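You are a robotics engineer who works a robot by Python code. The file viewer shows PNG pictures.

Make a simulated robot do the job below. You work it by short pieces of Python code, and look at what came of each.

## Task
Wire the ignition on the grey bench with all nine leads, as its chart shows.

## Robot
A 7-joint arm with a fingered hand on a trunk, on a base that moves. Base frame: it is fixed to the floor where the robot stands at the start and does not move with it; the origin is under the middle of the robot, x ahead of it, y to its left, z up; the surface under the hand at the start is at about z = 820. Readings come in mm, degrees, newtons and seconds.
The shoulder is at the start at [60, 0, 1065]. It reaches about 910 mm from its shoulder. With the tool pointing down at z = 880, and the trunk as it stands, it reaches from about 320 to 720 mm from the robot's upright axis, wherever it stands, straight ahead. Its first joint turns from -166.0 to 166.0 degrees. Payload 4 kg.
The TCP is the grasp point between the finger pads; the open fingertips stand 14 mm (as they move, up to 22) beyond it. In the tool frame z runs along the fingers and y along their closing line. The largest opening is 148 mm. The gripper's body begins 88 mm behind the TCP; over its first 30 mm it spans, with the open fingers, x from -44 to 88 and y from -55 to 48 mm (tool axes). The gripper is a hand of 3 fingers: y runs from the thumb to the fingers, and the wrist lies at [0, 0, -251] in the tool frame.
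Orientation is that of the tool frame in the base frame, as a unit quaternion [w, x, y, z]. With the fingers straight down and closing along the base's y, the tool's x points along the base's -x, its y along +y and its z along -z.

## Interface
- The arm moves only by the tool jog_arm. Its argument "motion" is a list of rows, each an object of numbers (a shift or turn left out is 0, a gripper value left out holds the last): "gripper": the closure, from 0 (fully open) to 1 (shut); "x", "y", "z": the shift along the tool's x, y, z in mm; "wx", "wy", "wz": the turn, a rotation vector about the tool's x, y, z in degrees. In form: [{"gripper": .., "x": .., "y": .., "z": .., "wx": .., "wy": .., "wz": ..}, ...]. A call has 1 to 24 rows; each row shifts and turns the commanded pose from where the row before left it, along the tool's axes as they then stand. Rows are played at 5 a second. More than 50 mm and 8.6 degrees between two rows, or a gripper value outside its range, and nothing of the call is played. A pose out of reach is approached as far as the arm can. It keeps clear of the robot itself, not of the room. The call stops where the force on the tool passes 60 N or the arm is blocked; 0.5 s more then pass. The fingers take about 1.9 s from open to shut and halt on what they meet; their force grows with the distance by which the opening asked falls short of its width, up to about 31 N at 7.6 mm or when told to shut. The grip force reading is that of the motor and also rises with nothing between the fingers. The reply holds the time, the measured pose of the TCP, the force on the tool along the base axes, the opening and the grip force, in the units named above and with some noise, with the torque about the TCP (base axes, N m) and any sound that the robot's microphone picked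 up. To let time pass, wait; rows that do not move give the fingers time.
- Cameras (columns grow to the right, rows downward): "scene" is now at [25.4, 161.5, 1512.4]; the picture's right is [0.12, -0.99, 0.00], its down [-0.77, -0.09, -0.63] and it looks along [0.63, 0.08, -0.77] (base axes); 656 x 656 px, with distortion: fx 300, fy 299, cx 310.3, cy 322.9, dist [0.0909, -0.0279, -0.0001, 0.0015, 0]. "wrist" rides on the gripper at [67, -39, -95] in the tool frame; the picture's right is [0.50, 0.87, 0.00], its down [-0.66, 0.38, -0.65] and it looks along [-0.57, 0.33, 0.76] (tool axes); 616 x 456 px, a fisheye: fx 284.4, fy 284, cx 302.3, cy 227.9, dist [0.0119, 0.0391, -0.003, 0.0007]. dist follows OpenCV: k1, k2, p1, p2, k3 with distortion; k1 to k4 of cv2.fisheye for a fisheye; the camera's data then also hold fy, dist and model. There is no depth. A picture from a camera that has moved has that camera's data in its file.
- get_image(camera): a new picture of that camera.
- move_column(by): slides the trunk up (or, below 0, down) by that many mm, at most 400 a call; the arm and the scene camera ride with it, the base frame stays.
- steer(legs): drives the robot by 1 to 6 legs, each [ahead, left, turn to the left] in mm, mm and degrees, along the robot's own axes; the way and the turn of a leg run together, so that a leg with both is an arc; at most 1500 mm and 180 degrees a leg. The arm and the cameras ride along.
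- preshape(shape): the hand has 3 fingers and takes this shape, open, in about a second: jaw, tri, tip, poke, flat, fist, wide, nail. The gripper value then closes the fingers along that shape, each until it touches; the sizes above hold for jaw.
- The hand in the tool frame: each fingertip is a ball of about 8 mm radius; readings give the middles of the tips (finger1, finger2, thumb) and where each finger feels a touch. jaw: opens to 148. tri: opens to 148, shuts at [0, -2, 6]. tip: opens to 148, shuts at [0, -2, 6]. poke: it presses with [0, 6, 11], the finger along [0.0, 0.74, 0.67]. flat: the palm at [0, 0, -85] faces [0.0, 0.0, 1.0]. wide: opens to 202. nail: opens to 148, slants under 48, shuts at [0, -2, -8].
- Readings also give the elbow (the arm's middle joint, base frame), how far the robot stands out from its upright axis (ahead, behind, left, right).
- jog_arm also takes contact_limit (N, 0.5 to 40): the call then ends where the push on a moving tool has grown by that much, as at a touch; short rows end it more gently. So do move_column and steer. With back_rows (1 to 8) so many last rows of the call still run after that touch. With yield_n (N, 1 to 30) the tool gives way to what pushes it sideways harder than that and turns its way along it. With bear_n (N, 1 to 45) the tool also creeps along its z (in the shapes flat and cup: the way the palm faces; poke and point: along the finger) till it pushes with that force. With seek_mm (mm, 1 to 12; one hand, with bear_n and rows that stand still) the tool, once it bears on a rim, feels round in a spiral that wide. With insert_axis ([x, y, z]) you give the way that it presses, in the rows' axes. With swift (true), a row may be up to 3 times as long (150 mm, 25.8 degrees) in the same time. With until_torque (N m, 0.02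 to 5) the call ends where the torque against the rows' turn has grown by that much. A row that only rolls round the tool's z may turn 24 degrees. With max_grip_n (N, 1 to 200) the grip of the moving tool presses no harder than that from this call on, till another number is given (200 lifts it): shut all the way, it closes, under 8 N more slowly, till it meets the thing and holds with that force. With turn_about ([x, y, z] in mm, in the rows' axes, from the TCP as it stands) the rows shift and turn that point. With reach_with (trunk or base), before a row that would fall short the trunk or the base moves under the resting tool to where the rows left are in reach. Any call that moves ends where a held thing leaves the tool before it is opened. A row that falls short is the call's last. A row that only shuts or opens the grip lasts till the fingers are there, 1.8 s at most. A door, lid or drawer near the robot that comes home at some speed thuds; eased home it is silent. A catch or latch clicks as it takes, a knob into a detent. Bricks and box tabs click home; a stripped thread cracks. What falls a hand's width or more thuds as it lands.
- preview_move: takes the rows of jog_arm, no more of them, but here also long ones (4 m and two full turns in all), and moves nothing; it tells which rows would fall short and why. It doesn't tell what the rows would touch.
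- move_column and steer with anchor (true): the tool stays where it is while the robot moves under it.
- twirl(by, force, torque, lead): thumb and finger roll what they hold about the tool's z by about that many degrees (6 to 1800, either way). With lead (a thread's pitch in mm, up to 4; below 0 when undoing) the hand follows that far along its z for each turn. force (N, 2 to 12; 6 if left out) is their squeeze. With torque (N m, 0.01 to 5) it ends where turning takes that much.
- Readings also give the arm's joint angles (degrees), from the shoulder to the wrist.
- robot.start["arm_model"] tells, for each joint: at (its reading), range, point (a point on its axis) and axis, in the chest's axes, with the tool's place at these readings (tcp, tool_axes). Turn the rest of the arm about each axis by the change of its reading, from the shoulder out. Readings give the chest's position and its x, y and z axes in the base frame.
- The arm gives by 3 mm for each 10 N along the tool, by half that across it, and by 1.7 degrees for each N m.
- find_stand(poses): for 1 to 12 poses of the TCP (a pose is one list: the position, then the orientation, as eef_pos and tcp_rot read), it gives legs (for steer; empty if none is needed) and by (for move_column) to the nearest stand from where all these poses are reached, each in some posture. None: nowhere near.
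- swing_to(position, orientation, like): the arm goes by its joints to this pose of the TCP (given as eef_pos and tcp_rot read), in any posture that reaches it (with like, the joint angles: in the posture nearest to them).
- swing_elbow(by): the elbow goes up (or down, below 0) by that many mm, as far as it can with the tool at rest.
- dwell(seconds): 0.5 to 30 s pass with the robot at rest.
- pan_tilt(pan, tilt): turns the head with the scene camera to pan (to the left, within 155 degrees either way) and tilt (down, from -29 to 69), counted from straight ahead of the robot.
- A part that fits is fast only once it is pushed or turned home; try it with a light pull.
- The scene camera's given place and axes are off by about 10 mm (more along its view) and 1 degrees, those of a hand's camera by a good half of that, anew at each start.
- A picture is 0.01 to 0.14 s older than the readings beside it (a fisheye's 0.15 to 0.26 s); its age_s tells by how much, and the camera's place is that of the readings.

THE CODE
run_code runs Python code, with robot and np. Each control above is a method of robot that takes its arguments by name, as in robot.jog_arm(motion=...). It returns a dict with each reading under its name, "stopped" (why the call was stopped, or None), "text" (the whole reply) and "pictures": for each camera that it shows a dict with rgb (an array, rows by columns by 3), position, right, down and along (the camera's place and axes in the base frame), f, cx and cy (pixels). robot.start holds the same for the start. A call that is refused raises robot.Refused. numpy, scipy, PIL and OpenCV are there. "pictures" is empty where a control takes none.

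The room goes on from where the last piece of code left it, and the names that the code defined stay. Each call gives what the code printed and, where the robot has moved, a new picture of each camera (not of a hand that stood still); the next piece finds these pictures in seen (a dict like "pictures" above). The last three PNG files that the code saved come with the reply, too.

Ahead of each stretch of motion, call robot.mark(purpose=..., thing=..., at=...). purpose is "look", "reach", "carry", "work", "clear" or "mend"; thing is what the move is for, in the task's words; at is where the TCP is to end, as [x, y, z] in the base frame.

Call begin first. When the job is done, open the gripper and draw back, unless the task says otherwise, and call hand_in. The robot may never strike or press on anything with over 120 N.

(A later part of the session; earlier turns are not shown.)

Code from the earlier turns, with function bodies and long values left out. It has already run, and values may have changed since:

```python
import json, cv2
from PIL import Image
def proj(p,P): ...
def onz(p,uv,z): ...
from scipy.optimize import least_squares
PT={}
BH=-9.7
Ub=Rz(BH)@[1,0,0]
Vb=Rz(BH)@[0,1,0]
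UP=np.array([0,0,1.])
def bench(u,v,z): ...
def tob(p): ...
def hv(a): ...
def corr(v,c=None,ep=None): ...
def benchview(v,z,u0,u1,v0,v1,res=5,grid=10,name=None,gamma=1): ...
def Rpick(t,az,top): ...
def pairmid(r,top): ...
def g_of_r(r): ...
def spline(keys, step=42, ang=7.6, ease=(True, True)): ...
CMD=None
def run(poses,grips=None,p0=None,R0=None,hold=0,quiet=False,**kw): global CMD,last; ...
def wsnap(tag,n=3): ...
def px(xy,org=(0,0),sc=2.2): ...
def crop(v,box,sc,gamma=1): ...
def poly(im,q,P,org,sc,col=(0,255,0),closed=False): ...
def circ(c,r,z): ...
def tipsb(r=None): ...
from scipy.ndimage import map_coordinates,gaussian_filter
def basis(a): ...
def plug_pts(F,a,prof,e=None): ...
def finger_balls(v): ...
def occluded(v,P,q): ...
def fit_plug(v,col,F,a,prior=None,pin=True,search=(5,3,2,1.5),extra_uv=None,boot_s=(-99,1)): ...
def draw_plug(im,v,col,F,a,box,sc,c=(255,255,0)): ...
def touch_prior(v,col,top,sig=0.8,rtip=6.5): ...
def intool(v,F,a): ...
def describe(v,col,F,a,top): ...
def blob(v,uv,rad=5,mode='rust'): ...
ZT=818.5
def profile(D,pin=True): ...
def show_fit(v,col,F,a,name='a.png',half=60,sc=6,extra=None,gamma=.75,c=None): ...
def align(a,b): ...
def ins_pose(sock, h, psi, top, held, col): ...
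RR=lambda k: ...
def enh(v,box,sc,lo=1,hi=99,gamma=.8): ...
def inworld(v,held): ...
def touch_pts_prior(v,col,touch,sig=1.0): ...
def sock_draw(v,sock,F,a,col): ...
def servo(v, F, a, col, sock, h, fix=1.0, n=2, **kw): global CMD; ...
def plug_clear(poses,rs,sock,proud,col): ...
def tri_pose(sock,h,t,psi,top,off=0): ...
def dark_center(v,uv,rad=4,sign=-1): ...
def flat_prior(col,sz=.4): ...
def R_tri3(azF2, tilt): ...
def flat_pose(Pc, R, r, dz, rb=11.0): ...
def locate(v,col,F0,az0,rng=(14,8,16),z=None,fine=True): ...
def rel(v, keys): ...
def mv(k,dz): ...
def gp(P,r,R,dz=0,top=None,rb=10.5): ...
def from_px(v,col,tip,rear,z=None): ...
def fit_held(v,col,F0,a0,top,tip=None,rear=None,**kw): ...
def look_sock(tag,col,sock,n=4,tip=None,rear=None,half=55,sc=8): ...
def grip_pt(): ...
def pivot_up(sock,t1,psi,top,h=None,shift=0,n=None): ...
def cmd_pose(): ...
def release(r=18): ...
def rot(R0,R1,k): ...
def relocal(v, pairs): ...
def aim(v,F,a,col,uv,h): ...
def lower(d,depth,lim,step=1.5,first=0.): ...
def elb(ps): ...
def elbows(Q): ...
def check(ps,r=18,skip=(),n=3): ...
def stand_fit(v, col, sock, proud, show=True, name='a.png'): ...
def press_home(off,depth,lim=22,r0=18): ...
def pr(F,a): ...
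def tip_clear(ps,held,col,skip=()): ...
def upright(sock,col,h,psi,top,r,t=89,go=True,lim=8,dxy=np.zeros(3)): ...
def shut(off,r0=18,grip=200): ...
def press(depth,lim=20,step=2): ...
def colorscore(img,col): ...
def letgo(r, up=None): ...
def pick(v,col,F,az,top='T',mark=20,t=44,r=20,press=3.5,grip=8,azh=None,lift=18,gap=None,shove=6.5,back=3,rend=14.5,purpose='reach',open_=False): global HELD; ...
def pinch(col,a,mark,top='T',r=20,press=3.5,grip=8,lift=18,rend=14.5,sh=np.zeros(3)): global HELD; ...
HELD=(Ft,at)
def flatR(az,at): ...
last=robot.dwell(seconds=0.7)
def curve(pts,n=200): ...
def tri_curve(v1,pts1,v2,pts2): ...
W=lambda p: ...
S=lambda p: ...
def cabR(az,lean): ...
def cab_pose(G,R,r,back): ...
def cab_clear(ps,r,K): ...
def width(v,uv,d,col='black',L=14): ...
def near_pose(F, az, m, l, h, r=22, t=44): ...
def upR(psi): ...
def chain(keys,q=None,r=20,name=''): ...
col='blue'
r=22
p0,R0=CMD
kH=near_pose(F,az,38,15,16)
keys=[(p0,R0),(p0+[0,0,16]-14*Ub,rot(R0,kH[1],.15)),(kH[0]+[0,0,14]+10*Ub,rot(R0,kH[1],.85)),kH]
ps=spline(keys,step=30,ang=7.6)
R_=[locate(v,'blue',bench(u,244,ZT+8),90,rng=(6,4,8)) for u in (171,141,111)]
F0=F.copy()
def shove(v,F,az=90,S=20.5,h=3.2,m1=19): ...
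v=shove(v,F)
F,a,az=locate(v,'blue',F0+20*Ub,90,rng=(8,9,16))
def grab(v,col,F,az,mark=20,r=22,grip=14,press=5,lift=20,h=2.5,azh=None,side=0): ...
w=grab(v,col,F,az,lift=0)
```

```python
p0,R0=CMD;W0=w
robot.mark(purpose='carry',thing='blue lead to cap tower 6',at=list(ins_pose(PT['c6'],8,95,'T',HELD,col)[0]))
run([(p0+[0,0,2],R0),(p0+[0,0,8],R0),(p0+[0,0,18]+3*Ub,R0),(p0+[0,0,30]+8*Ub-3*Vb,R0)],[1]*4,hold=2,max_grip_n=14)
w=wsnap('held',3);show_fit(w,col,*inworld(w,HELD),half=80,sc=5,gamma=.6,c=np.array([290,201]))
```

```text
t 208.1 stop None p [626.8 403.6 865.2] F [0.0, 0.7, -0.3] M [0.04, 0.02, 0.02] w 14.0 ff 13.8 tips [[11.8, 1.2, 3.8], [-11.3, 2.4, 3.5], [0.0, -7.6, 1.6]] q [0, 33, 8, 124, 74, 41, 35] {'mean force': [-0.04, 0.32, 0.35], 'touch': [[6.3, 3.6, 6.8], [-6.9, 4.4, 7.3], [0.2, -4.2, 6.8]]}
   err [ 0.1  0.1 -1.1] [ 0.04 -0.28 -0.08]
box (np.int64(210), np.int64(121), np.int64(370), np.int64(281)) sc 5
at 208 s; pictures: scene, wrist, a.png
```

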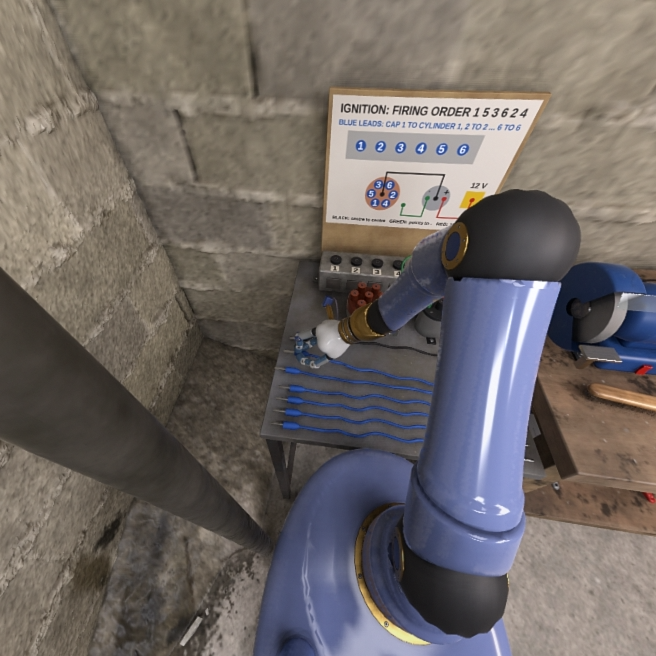

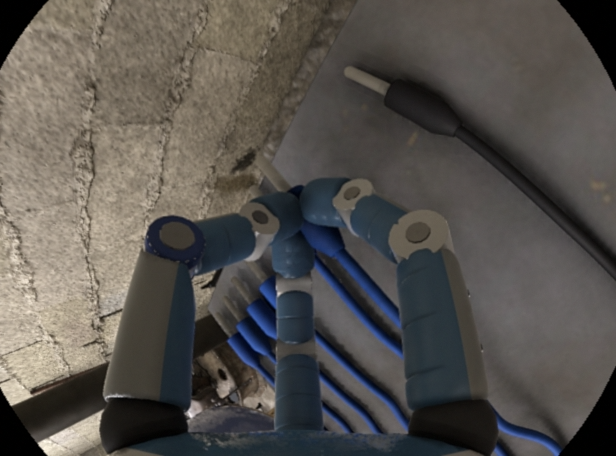

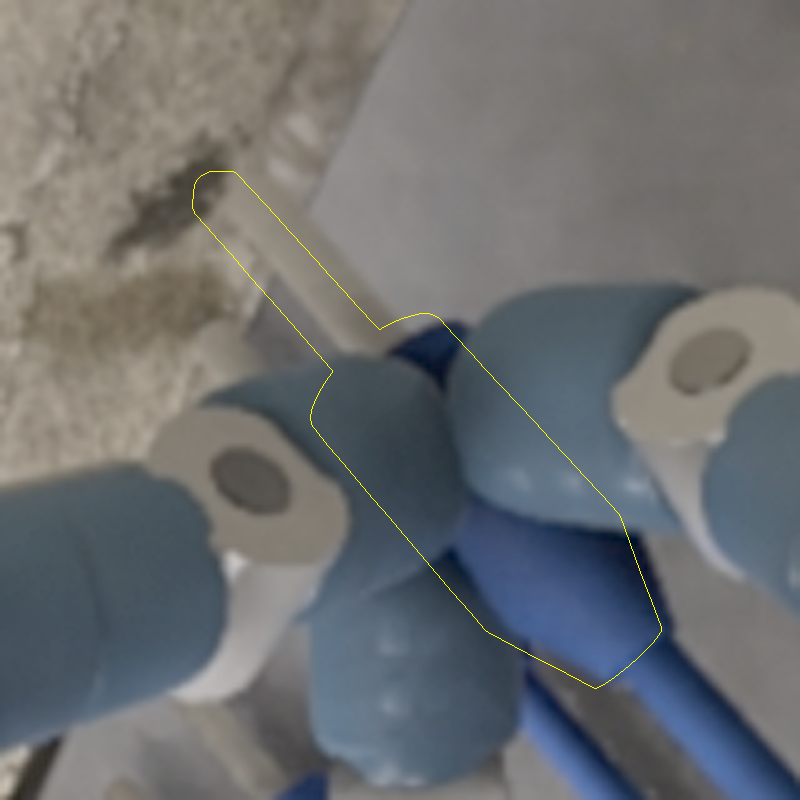

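```python
W1=w;last=robot.dwell(seconds=1.5);print(last['fingertips'],last.get('touch'),last['finger_force'],last['gripper_width'],last['stopped'])
w=wsnap('held',3)
Image.fromarray(np.hstack([crop(x,(240,140,370,280),4,.6) for x in (W0,W1,w)])).save('a.png')
```

```text
[[11.8, 1.2, 3.8], [-11.3, 2.4, 3.5], [0.0, -7.6, 1.6]] [[6.2, 4.2, 5.5], [-6.8, 3.9, 7.5], [0.0, -3.7, 6.5]] 14.1 14.0 None
at 210 s; pictures: scene, wrist, a.png
```

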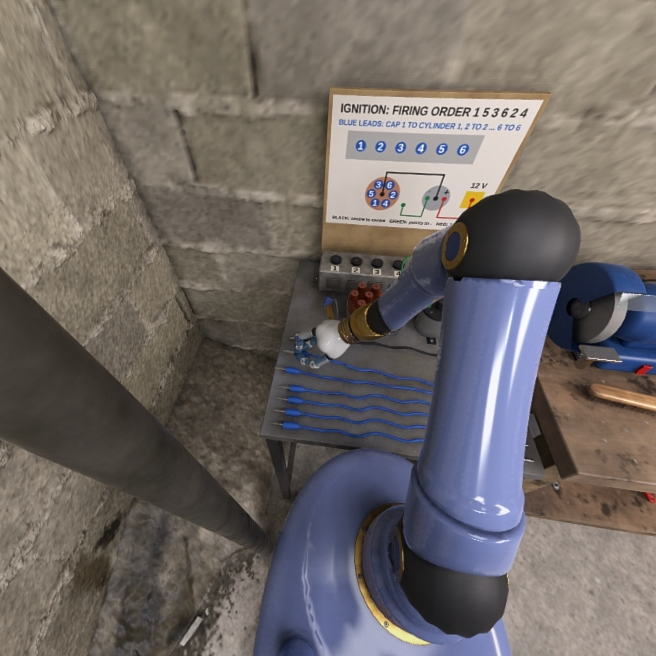

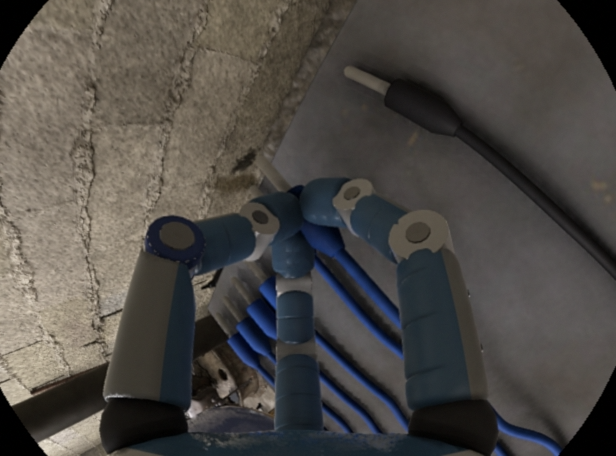

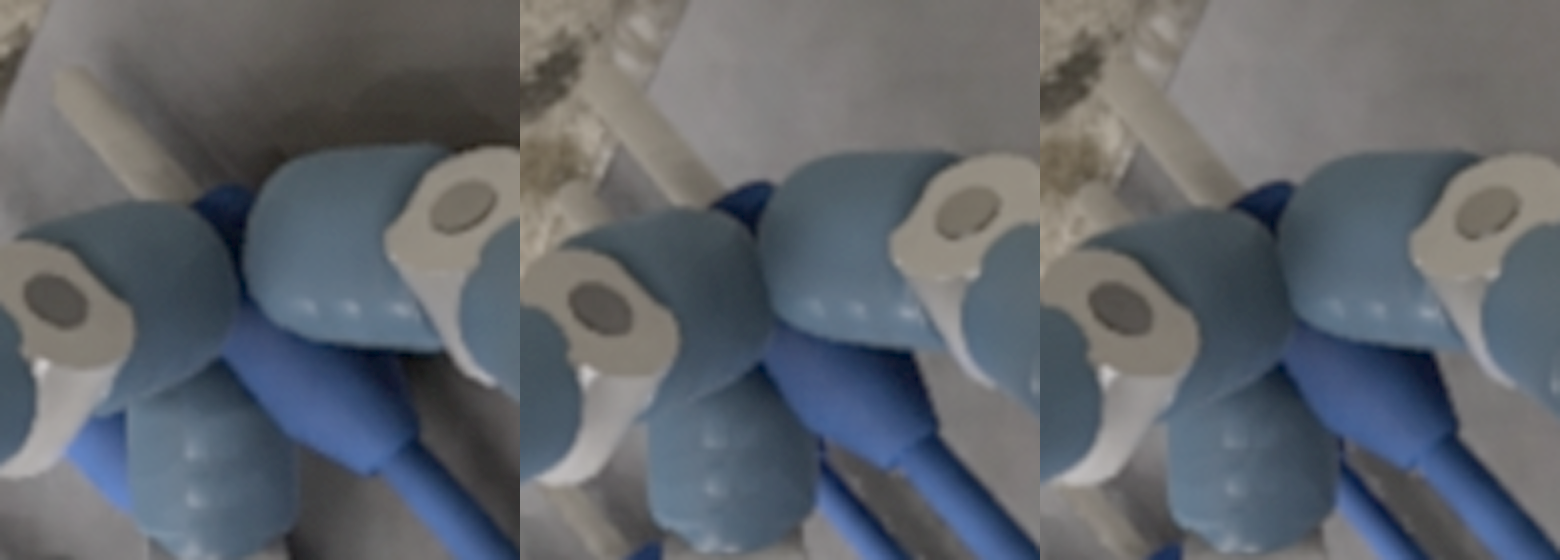

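```python
F,a=fit_held(w,col,*inworld(w,HELD),'T',tip=px((232,185),(210,121),5),rear=px((648,655),(210,121),5));HELD=intool(w,F,a);show_fit(w,col,F,a,half=80,sc=5,gamma=.6,name='b.png')
sock=PT['c6'];psi=80
p0,R0=CMD;p1,R1=ins_pose(sock,10,psi,'T',HELD,col)
keys=[(p0,R0),(bench(235,200,925),rot(R0,R1,.25)),(bench(300,135,985),rot(R0,R1,.7)),(p1+[0,0,12]-15*Ub+10*Vb,R1),(p1,R1)]
ps=spline(keys,step=28,ang=7);check(ps,15);print(tip_clear(ps,HELD,col));print([tob(p).round(0) for p,R in ps])
```

```text
(55, 0.4) F_tool [-0.1 -5.9 19.5] t 42.9 skew -1.4 marks [15.7, 17.3, 11.0] dist [14.0, 12.3, 14.3]
box (np.int64(215), np.int64(122), np.int64(375), np.int64(282)) sc 5
n 15 q end [-24.  77. -29.  13. -15. 112. 107.   2.] qmin [-36.  25. -30.  13. -15.  40.  44.] qmax [ -3.  77.   6. 123.  68. 112. 115.   2.] pole min 245.0 end 342.0 elbow [ 542.  316. 1110.]
[('twc6', (35.0, 14, 0)), ('twc3', (36.4, 14, 0)), ('table', (40.5, 0, 8))]
[(10.0, 'twc6', 14), (20.9, 'twc1', 11), (21.2, 'twc0', 12)]
[array([202., 225., 877.]), array([214., 217., 896.]), array([226., 208., 913.]), array([237., 198., 928.]), array([248., 188., 941.]), array([258., 178., 953.]), array([268., 168., 965.]), array([278., 156., 974.]), array([290., 144., 981.]), array([304., 131., 986.]), array([323., 116., 989.]), array([344.,  99., 992.]), array([366.,  82., 994.]), array([387.,  67., 991.]), array([395.,  62., 982.])]
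at 210 s; pictures: b.png
```

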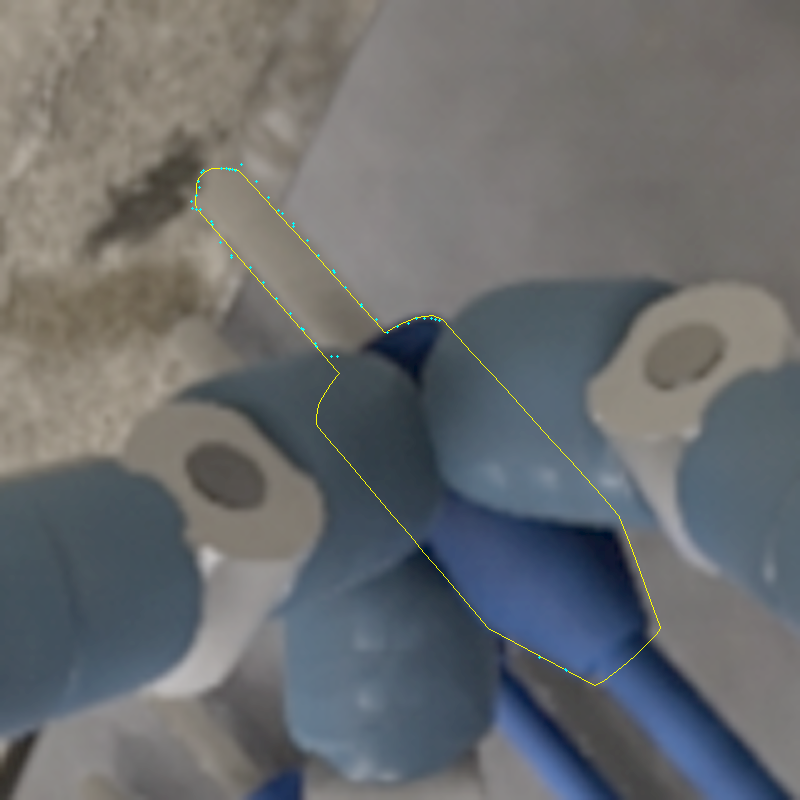

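```python
psi=92;p1,R1=ins_pose(sock,10,psi,'T',HELD,col)
keys=[(p0,R0),(bench(235,200,925),rot(R0,R1,.25)),(bench(300,135,985),rot(R0,R1,.7)),(p1+[0,0,12]-15*Ub+10*Vb,R1),(p1,R1)]
ps=spline(keys,step=28,ang=7);check(ps,15)
run(ps[:10],None,p0,R0,hold=1)
W2=w;w=wsnap('held',3)
Image.fromarray(np.hstack([crop(x,(220,130,370,280),4,.6) for x in (W2,w)])).save('a.png')
```

```text
n 15 q end [-34.  61. -29.  49. -20.  88. 106.   0.] qmin [-39.  24. -30.  49. -20.  40.  43.] qmax [ -3.  61.   6. 123.  68.  88. 110.   0.] pole min 236.0 end 281.0 elbow [ 501.  362. 1202.]
[('twc6', (35.0, 14, 0)), ('twc3', (36.3, 14, 0)), ('twc0', (40.5, 14, 0))]
t 212.1 stop None p [718.6 288.  986.4] F [0.3, 0.7, -0.8] M [0.04, 0.02, -0.01] w 13.5 ff 14.1 tips [[10.2, 2.8, 3.8], [-11.3, 2.4, 3.5], [-0.4, -5.5, 0.5]] q [-39, 37, -24, 78, -6, 73, 110] {'touch': [[6.0, 4.4, 9.3], [-7.1, 4.2, 8.9], [-0.1, -3.7, 7.9]]}
   err [ 1.4 -1.   0.4] [-0.08 -0.2  -0.24]
at 212 s; pictures: scene, wrist, a.png
```

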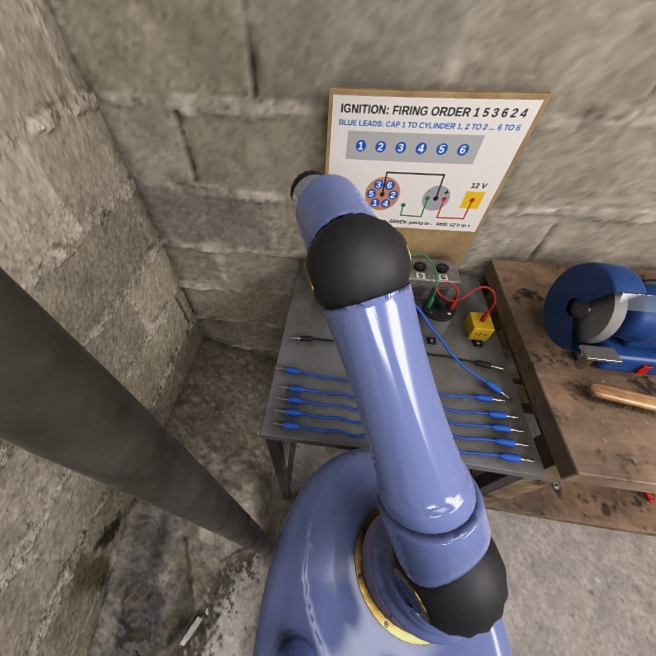

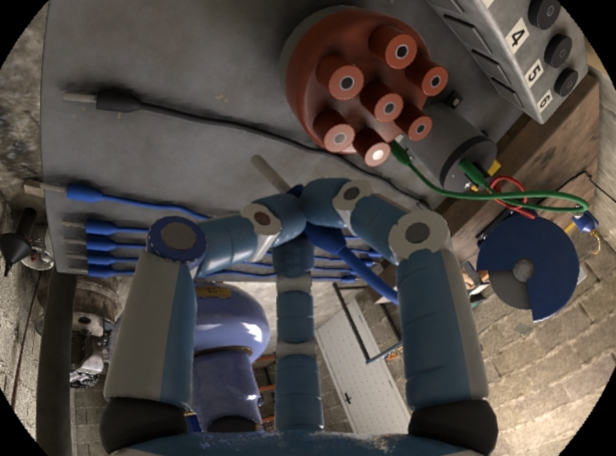

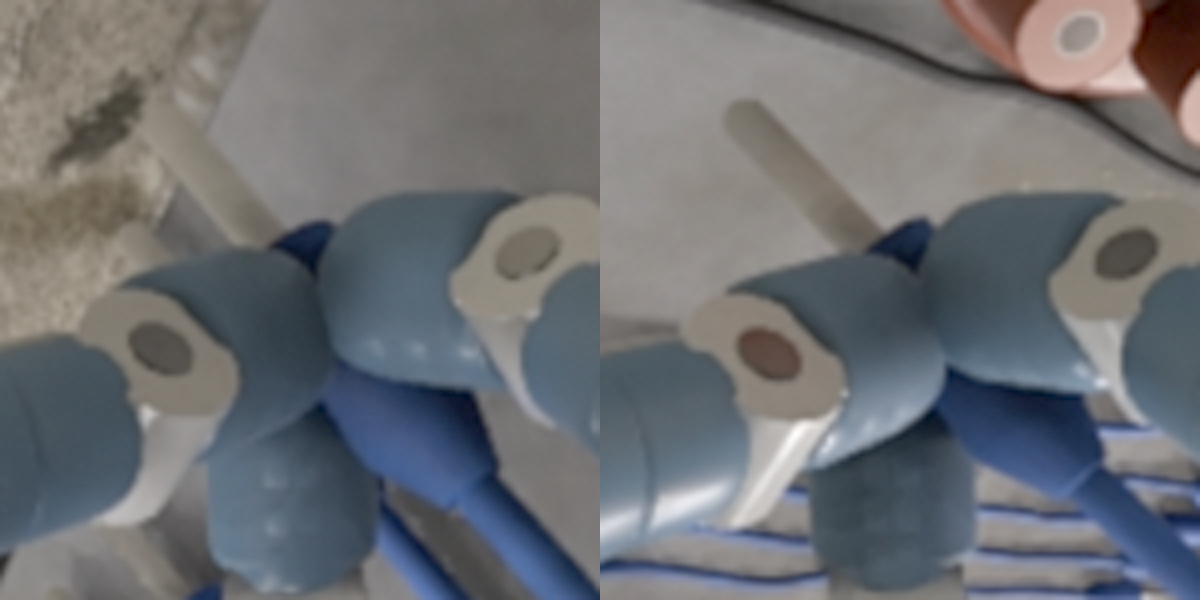

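```python
WA=w
run(ps[10:],hold=2)
v=look_sock('b_c6',col,sock,half=70,sc=6)
```

```text
t 215.6 stop None p [792.4 203.8 980.9] F [-0.3, 1.0, -0.5] M [0.0, -0.04, 0.01] w 13.4 ff 13.5 tips [[10.2, 2.8, 3.8], [-11.7, 2.5, 4.1], [-0.4, -5.5, 0.5]] q [-34, 61, -30, 48, -19, 88, 105] {'mean force': [0.3, 0.05, -0.37], 'touch': [[5.5, 4.7, 11.3], [-7.7, 3.7, 11.0], [-0.3, -4.5, 8.7]]}
   err [-1.1 -1.5 -1.6] [ 0.13  0.01 -0.5 ]
box (np.int64(198), np.int64(101), np.int64(338), np.int64(241)) sc 6
at 216 s; pictures: scene, wrist, a.png
```

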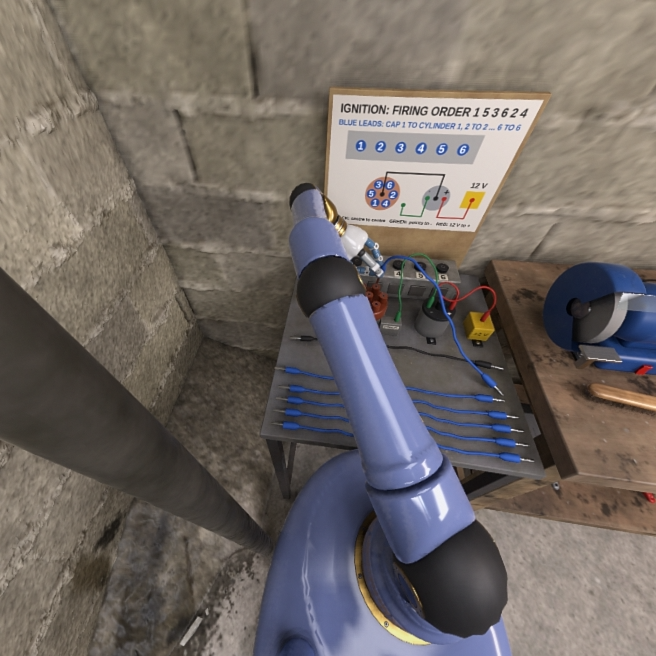

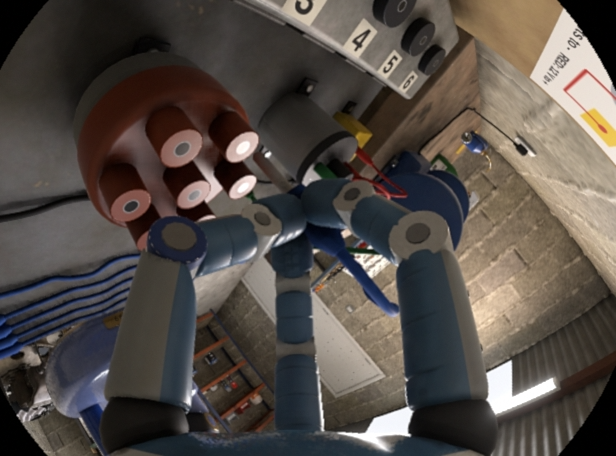

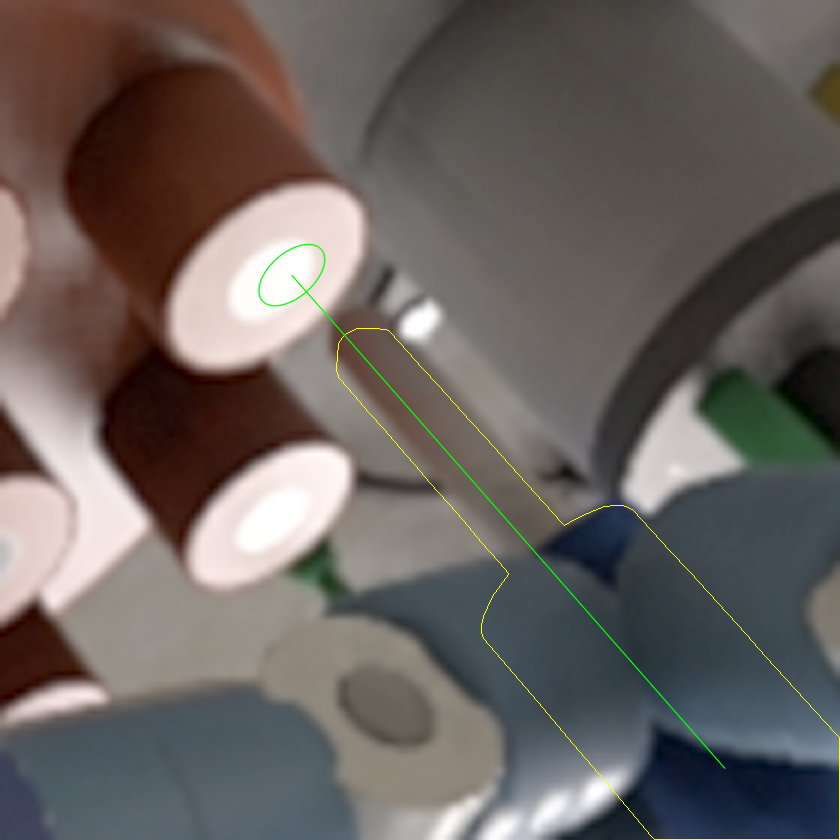

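```python
def ring_fit(v,P,rads=(10,4.9),rng=4.5):
    q=corr(v);img=gaussian_filter(v['rgb'].astype(np.float32),(.5,.5,0));an=np.linspace(0,2*np.pi,36,endpoint=False);E=np.stack([np.cos(an),np.sin(an),0*an],1)
    def sc(D):
        tot=0
        for r in rads:
            A=P+D[:,None,:]+E*(r-.55);B=P+D[:,None,:]+E*(r+.55)
            f=lambda X:np.stack([map_coordinates(img[...,c],proj(q,X).reshape(-1,2)[:,::-1].T,order=1,mode='nearest') for c in range(3)],1).reshape(len(D),-1,3)
            g=np.sqrt(np.linalg.norm(f(A)-f(B),axis=2));vis=~occluded(v,(P+E*r),q) if v['cam']=='wrist' else np.ones(36,bool)
            tot=tot+(g*vis).sum(1)/max(vis.sum(),12)
        return tot
    c=np.zeros(3)
    for st,n in ((.6,int(rng/.6)),(.15,4)):
        D=c+np.array([[i*st,j*st,0] for i in range(-n,n+1) for j in range(-n,n+1)]);S=sc(D);c=D[S.argmax()]
    return proj(q,P+c),c,S.max()
def cam_shift(v,keys,rads=(10,4.9),show=None,zsig=2.0):
    q=corr(v);obs=[]
    for k in keys:
        uv,c,S=ring_fit(v,PT[k],rads);obs.append((k,uv));print(k,c.round(1)[:2],round(float(S),1),end=' | ')
    f=lambda x:np.r_[np.concatenate([(proj(q,PT[k]+x)-uv)/.5 for k,uv in obs]),x/[3,3,zsig]]
    so=least_squares(f,np.zeros(3),loss='soft_l1');print('\nshift',so.x.round(1),'res',(so.fun[:-3]*.5).round(1));return so.x,dict(obs)
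def show_sock(v,col,F,a,S,obs={},half=70,sc=6,rad=10,name='a.png'):
    q=corr(v);c=((proj(q,F)+proj(q,S))/2).astype(int);box=(c[0]-half,c[1]-half,c[0]+half,c[1]+half)
    im=crop(v,box,sc,.65);draw_plug(im,v,col,F,a,box,sc);sock_draw(v,S,F,a,col)(im,np.array(box),sc);poly(im,q,circ(S,rad,S[2]),box,sc,(0,255,0))
    for k,uv in obs.items(): cv2.circle(im,tuple(np.round((uv-box[:2]+.5)*sc-.5).astype(int)),3,(255,0,0),-1)
    Image.fromarray(im).save(name);print('box',box,sc)
sh,obs=cam_shift(v,['c6','c3','c5','c0','c2'])
F,a=fit_held(v,col,*inworld(v,HELD),'T',tip=px((350,322),(198,101),6),rear=(343,252),search=(2,1.5));HELD=intool(v,F,a)
S=onz(corr(v),obs['c6'],sock[2]+sh[2]);print('tip-S',(F+30*a-S).round(1),a.round(2));show_sock(v,col,F,a,S,obs,half=100,sc=5)
```

```text
c6 [0.  2.6] 18.7 | c3 [-0.6  1.6] 13.8 | c5 [-1.3  0.4] 12.2 | c0 [0.6 2.2] 12.9 | c2 [0.2 2.2] 16.1 | 
shift [-2.1  0.5 -1.7] res [ 0.2  0.6  0.2 -0.1 -1.3 -1.4  0.5  0.4 -0.3  0. ]
(54, 0.53) F_tool [ 0.7 -5.5 19.6] t 36.7 skew -5.1 marks [15.2, 16.8, 11.5] dist [13.3, 13.4, 15.3]
tip-S [ 3.7  0.2 10.6] [ 0.08  0.1  -0.99]
box (np.int64(167), np.int64(71), np.int64(367), np.int64(271)) 5
at 216 s; pictures: a.png
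```

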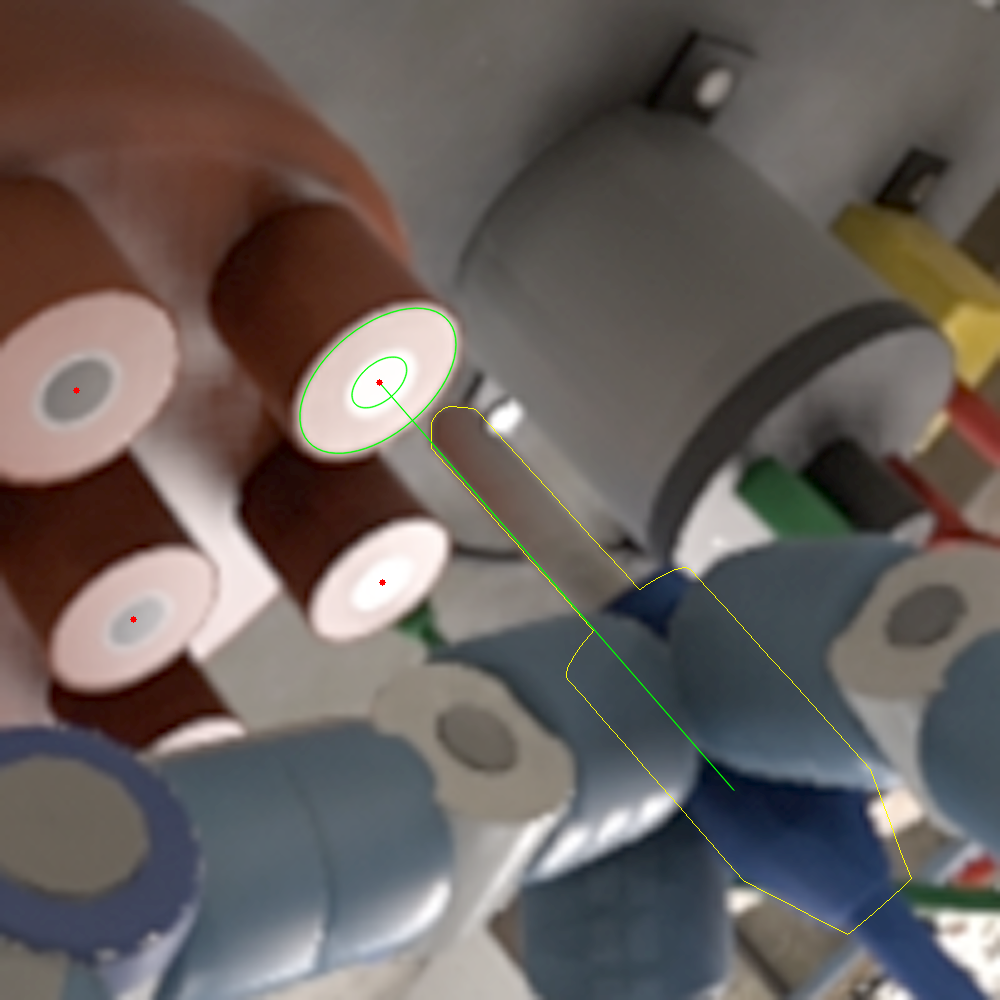

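```python
robot.mark(purpose='work',thing='blue lead into cap tower 6',at=list(v['tcp']-[0,0,30]))
servo(v,F,a,col,S,3.5,fix=.6,hold=2)
def sight(sock_key,keys,rads=(10,4.9),rad=10,tip=None,rear=None,new=True,half=70,sc=7):
    global v,F,a,S,HELD
    if new: v=wsnap('s',4)
    sh,obs=cam_shift(v,keys,rads)
    F,a=fit_held(v,col,*inworld(v,HELD),'T',tip=tip,rear=rear,search=(2.5,2,1.5));HELD=intool(v,F,a)
    S=onz(corr(v),obs[sock_key],PT[sock_key][2]+sh[2]);print('tip-S',(F+30*a-S).round(1),a.round(2));show_sock(v,col,F,a,S,obs,half=half,sc=sc,rad=rad)
sight('c6',['c6','c3','c5','c0','c2'])
```

```text
t 216.9 stop None p [790.7 206.5 973.9] F [-0.2, 0.0, -0.6] M [0.04, 0.0, 0.04] w 13.5 ff 14.2 tips [[10.2, 2.8, 3.8], [-11.7, 2.5, 4.1], [-0.4, -5.5, 0.5]] q [-34, 64, -31, 45, -20, 91, 105] {'mean force': [0.27, -0.27, -0.08], 'touch': [[6.2, 4.8, 11.1], [-8.3, 4.3, 10.4], [-0.1, -5.5, 8.8]]}
   err [-0.3  0.2  0.7] [-0.17 -0.28  0.01]
c6 [0. 1.] 16.6 | c3 [-0.4  0.3] 18.1 | c5 [-0.8 -1. ] 11.2 | c0 [0.2 0.4] 16.3 | c2 [0.2 0.9] 14.8 | 
shift [-1.9 -0.9 -1.3] res [ 0.1  0.5  0.3  0.  -1.4 -0.4  0.1  0.  -0.1 -0. ]
(60, 0.41) F_tool [ 0.5 -5.7 20.2] t 37.2 skew -5.1 marks [15.7, 17.3, 12.1] dist [13.7, 13.2, 15.5]
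tip-S [-0.6  1.   3.3] [ 0.04  0.03 -1.  ]
box (np.int64(202), np.int64(101), np.int64(342), np.int64(241)) 7
at 217 s; pictures: scene, wrist, a.png
```

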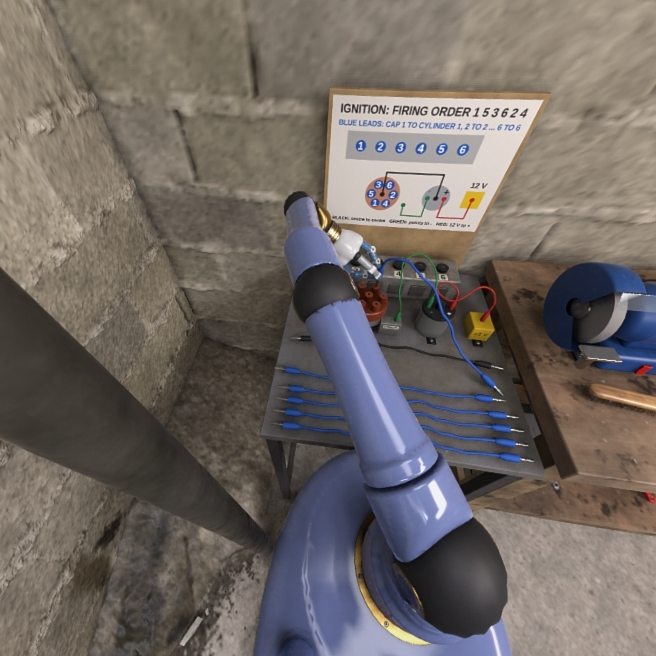

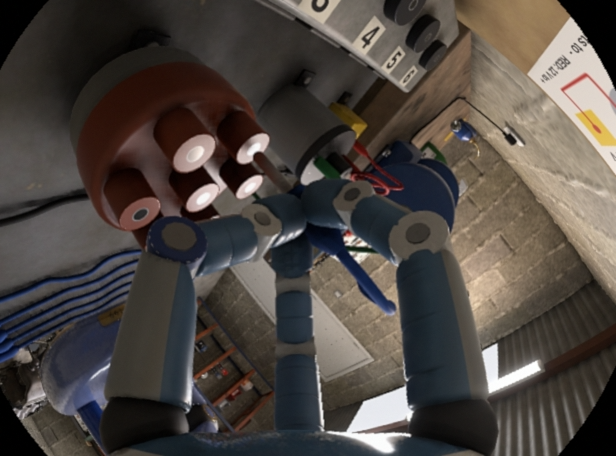

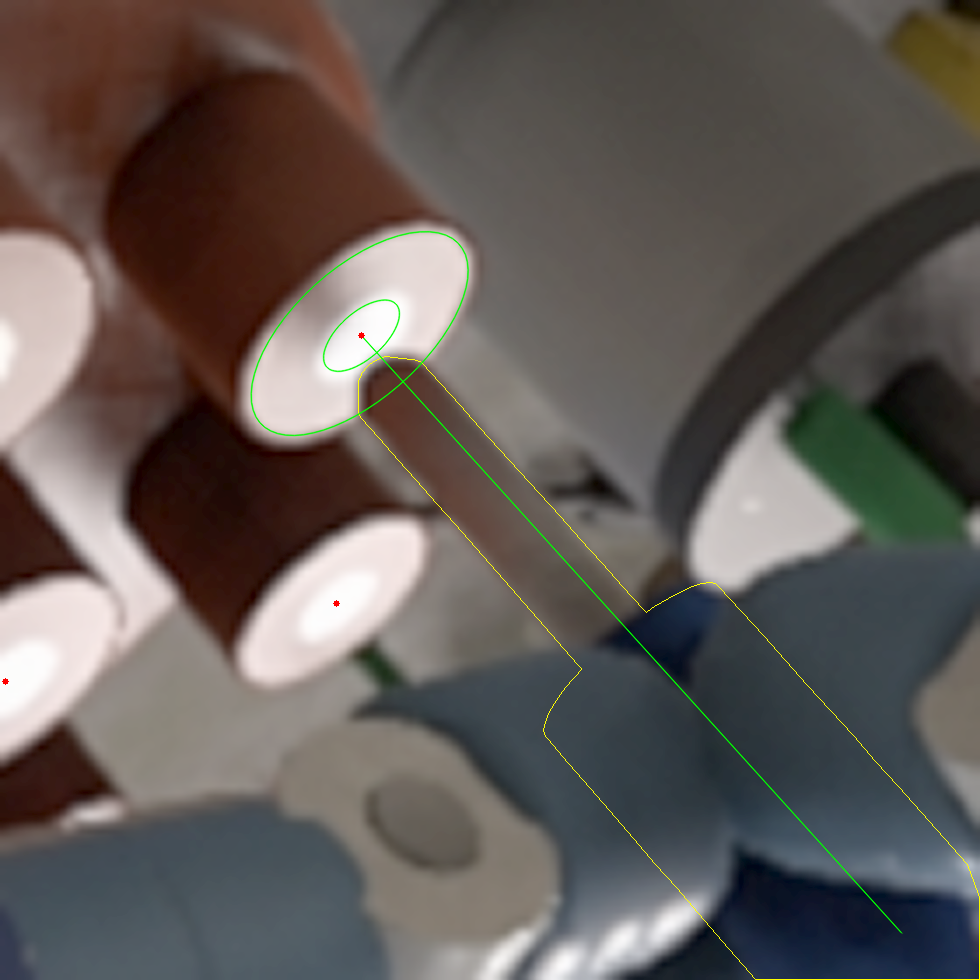

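```python
d=-(F+30*a-S)*0.7;d[2]=0
lower(d,21,2.2,step=1.5)
v=wsnap('s',4);F,a=inworld(v,HELD);sh,obs=cam_shift(v,['c3','c5','c0']);S=PT['c6']+sh;print((F+30*a-S).round(1));show_sock(v,col,F,a,S,obs,half=70,sc=7)
```

```text
t 219.7 stop stopped in row 11: the force on the tool changed by as much as was asked; the commanded pose now lies on the row's line, as far along as the tool got p [793.1 207.6 961.6] F [0.1, 0.0, 0.9] M [0.03, 0.0, -0.02] w 13.5 ff 13.7 tips [[10.2, 2.8, 3.8], [-11.7, 2.5, 4.1], [-0.4, -5.5, 0.5]] q [-34, 65, -31, 46, -20, 90, 106] {'touch': [[7.0, 4.5, 11.1], [-7.5, 3.8, 10.6], [-0.4, -3.2, 8.5]], 'stopped in row 11': "the force on the tool changed by as much as was asked; the commanded pose now lies on the row's line, as far along as the tool got"}
   err [1.8 1.3 8.6] [-0.01 -0.05 -0.05]
moved [  2.1   0.8 -11.8]
c3 [1.8 1.9] 19.4 | c5 [ 1.9 -1.9] 1.4 | c0 [3.  2.6] 15.1 | 
shift [-3.9 -2.4 -4.2] res [ 0.3  0.4 -4.   0.1  0.3 -0.9]
[ 4.4  3.8 -6.2]
box (np.int64(208), np.int64(110), np.int64(348), np.int64(250)) 7
at 220 s; pictures: scene, wrist, a.png
```

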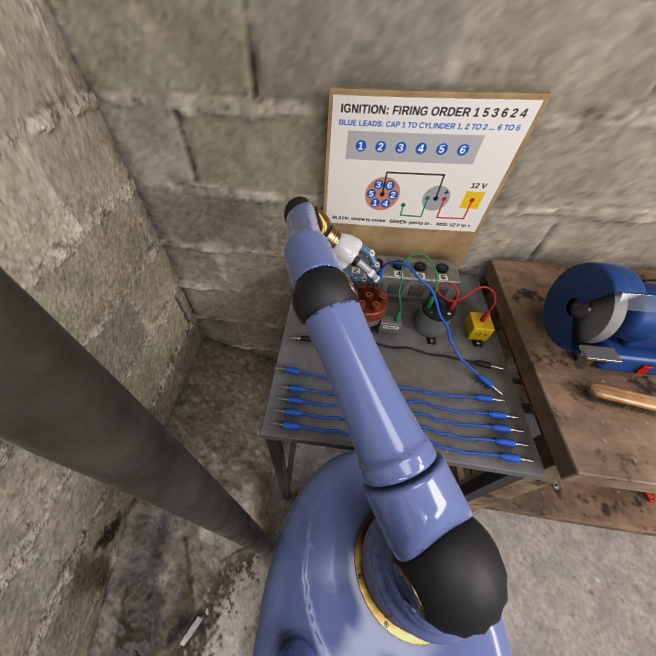

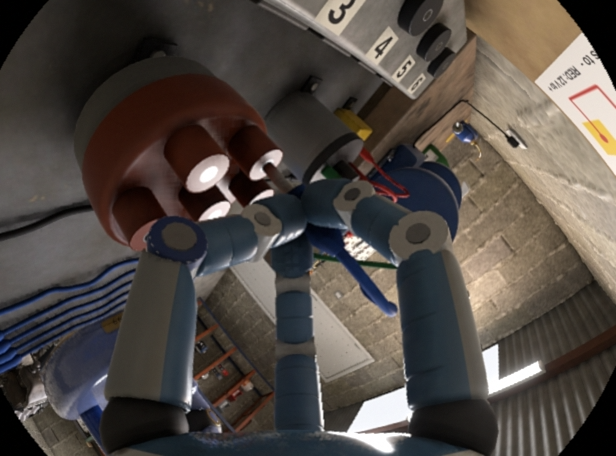

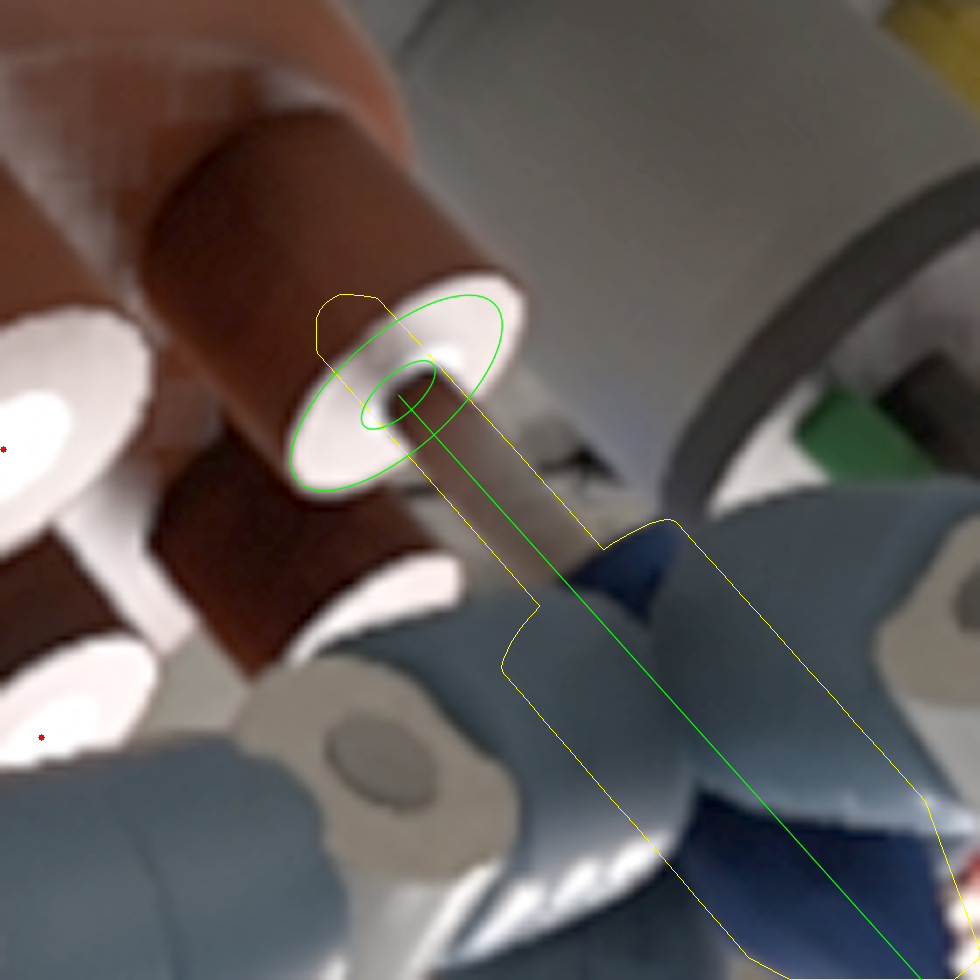

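```python
lower(np.zeros(3),12,6,step=2)
v=wsnap('s',4);F,a=inworld(v,HELD);uv,c,_=ring_fit(v,PT['c6'],rads=(10,));S=PT['c6']+c;print((F+30*a-S).round(1));show_sock(v,col,F,a,S,{},half=70,sc=7)
```

```text
t 221.3 stop stopped in row 5: the force on the tool changed by as much as was asked; the commanded pose now lies on the row's line, as far along as the tool got p [792.8 207.3 961.2] F [0.8, -0.1, 2.1] M [0.02, 0.02, 0.06] w 14.0 ff 14.3 tips [[11.2, 3.9, 4.5], [-11.7, 2.5, 4.1], [-0.2, -4.5, 0.9]] q [-34, 66, -31, 46, -20, 90, 106] {'touch': [[5.9, 6.1, 10.2], [-8.9, 5.1, 11.0], [0.8, -4.5, 7.6]], 'stopped in row 5': "the force on the tool changed by as much as was asked; the commanded pose now lies on the row's line, as far along as the tool got"}
   err [-0.2 -0.5 11.1] [-0.1  -0.04  0.03]
moved [-0.1 -0.  -0.5]
[ -1.   -0.6 -10.7]
box (np.int64(209), np.int64(110), np.int64(349), np.int64(250)) 7
at 222 s; pictures: scene, wrist, a.png
```

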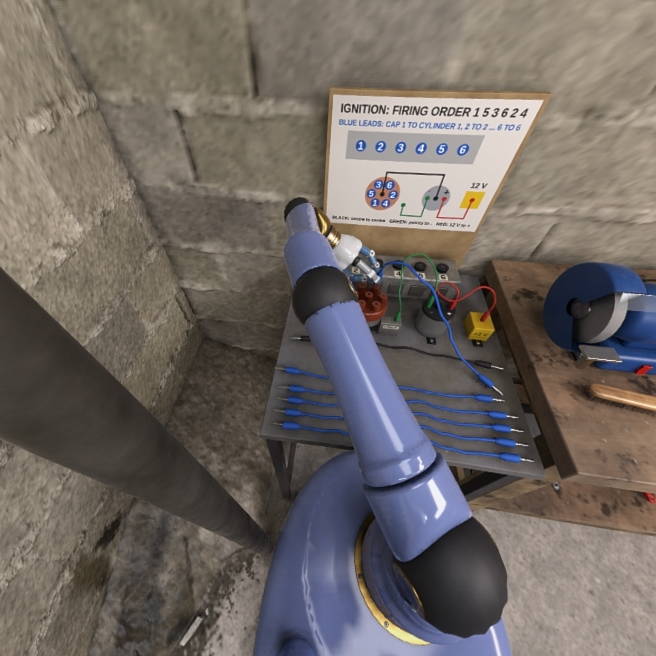

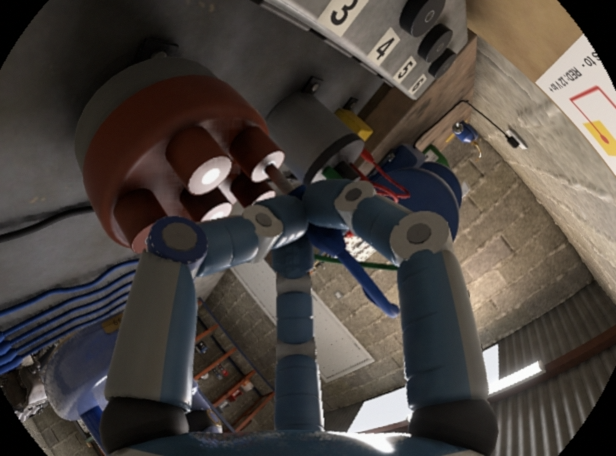

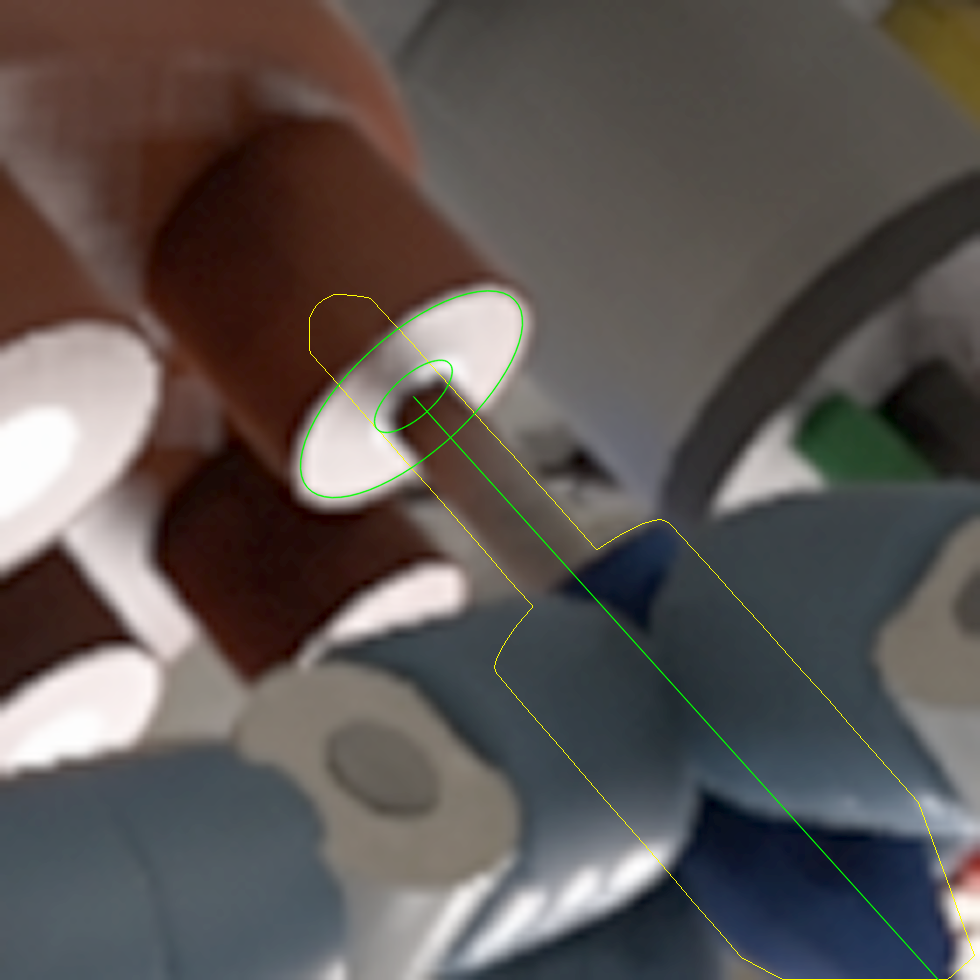

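```python
dxy=S-PT['c6'];dxy[2]=0;print(dxy)
v=upright(PT['c6'],col,19.5+18,95,'T',21,dxy=0.5*dxy+np.array([-1,-1,0]))
F,a,off=stand_fit(v,col,PT['c6'],19)
```

```text
[1.2  1.65 0.  ]
n 8 q end [-11.  45. -12.  63.   8.  73.  85.   0.] qmin [-34.  45. -30.  48. -19.  73.  85.] qmax [-11.  63. -12.  63.   8.  88. 106.   0.] pole min 284.0 end 349.0 elbow [ 475.  251. 1277.]
[('twc3', (10.8, 0, 0)), ('twc6', (12.9, 0, 0)), ('twc0', (18.7, 0, 0))]
[1.5, 1.8, 2.2, 2.8, 3.4, 4.0, 4.7, 5.0]
t 225.1 stop None p [791.  194.  967.7] F [-0.1, -0.9, -0.3] M [0.03, -0.02, 0.01] w 25.3 ff 0.2 tips [[17.5, 10.8, 6.2], [-18.0, 11.1, 6.5], [-0.3, -20.6, 6.4]] q [-11, 45, -13, 62, 8, 74, 85] {}
   err [-0.2 -1.1 -0.6] [ 0.19  0.23 -0.12]
(58, 0.41) F-sock [-4.  -1.  15.8] a [ 0.07  0.09 -0.99] grip at 20.7 offset [-4.8 -1.5 -0.5] tool [-4.6  1.9  0.5]
box (np.int64(228), np.int64(132), np.int64(368), np.int64(272)) sc 5
at 225 s; pictures: scene, wrist, a.png
```

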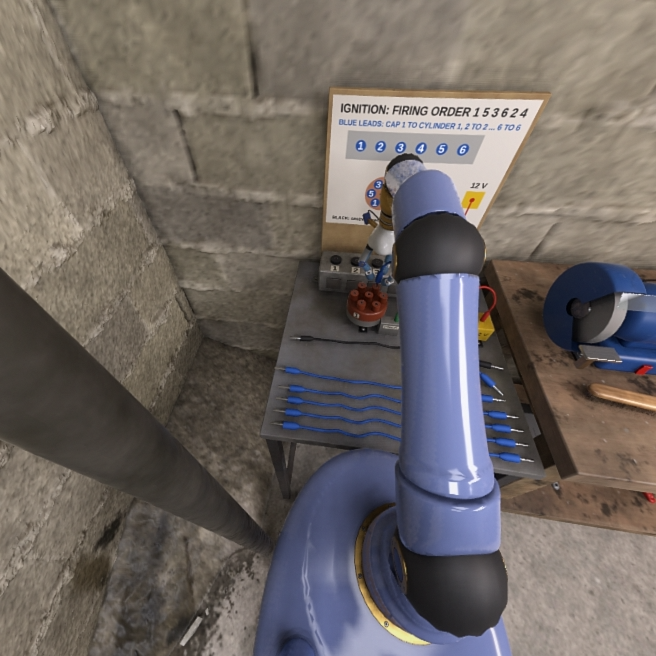

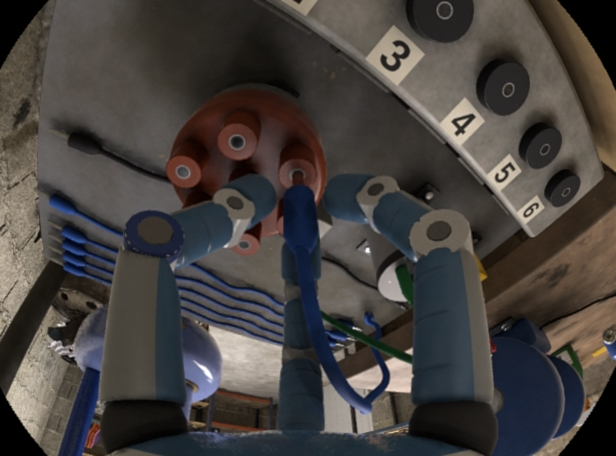

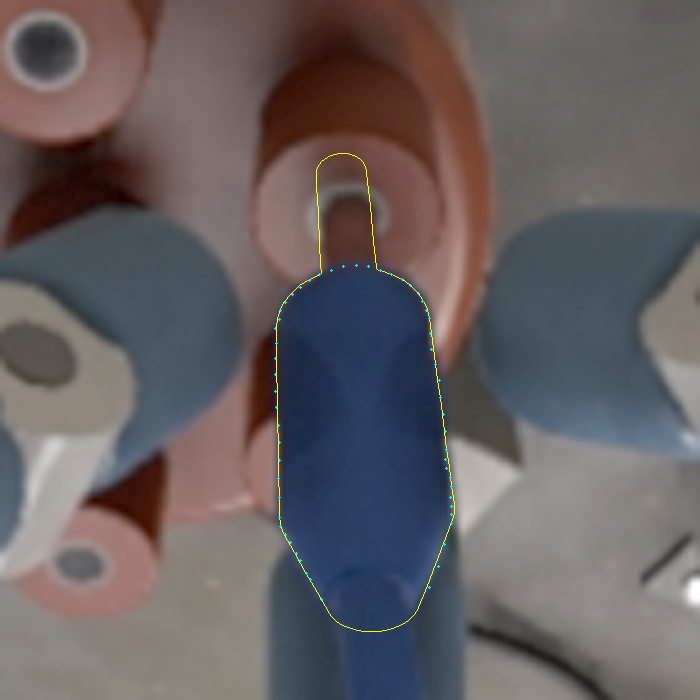

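```python
VC6=v
sh,obs=cam_shift(v,['c6','c3','c5','c1'])
S=onz(corr(v),obs['c6'],PT['c6'][2]+sh[2]);C=v['tcp']+v['R']@[0,0,6.];off=S-C;print(off);off[2]=0
rr=shut(off+np.array([-.5,0,-2.]),21)
v=wsnap('s',3);Image.fromarray(crop(v,(230,130,370,290),5,.65)).save('a.png')
```

```text
c6 [-0.4  1.2] 8.7 | c3 [-1.   1.2] 12.3 | c5 [-2.4  1.2] 11.7 | c1 [-4.8 -4.8] 0.0 | 
shift [-0.7  1.   1.3] res [ 0.2  1.6  0.1  0.5  0.1 -1.2 -7.6 -5.8]
[  0.93   2.77 -35.59]
shut [0.0, -0.5, 0.5] 21.7 [[6.7, 3.4, 4.6], [-7.8, 6.0, 4.6], [-1.9, -6.3, 4.4]] r [12.1 15.8  8.9] z [5.8 4.4 4.3]
at 228 s; pictures: scene, wrist, a.png
```

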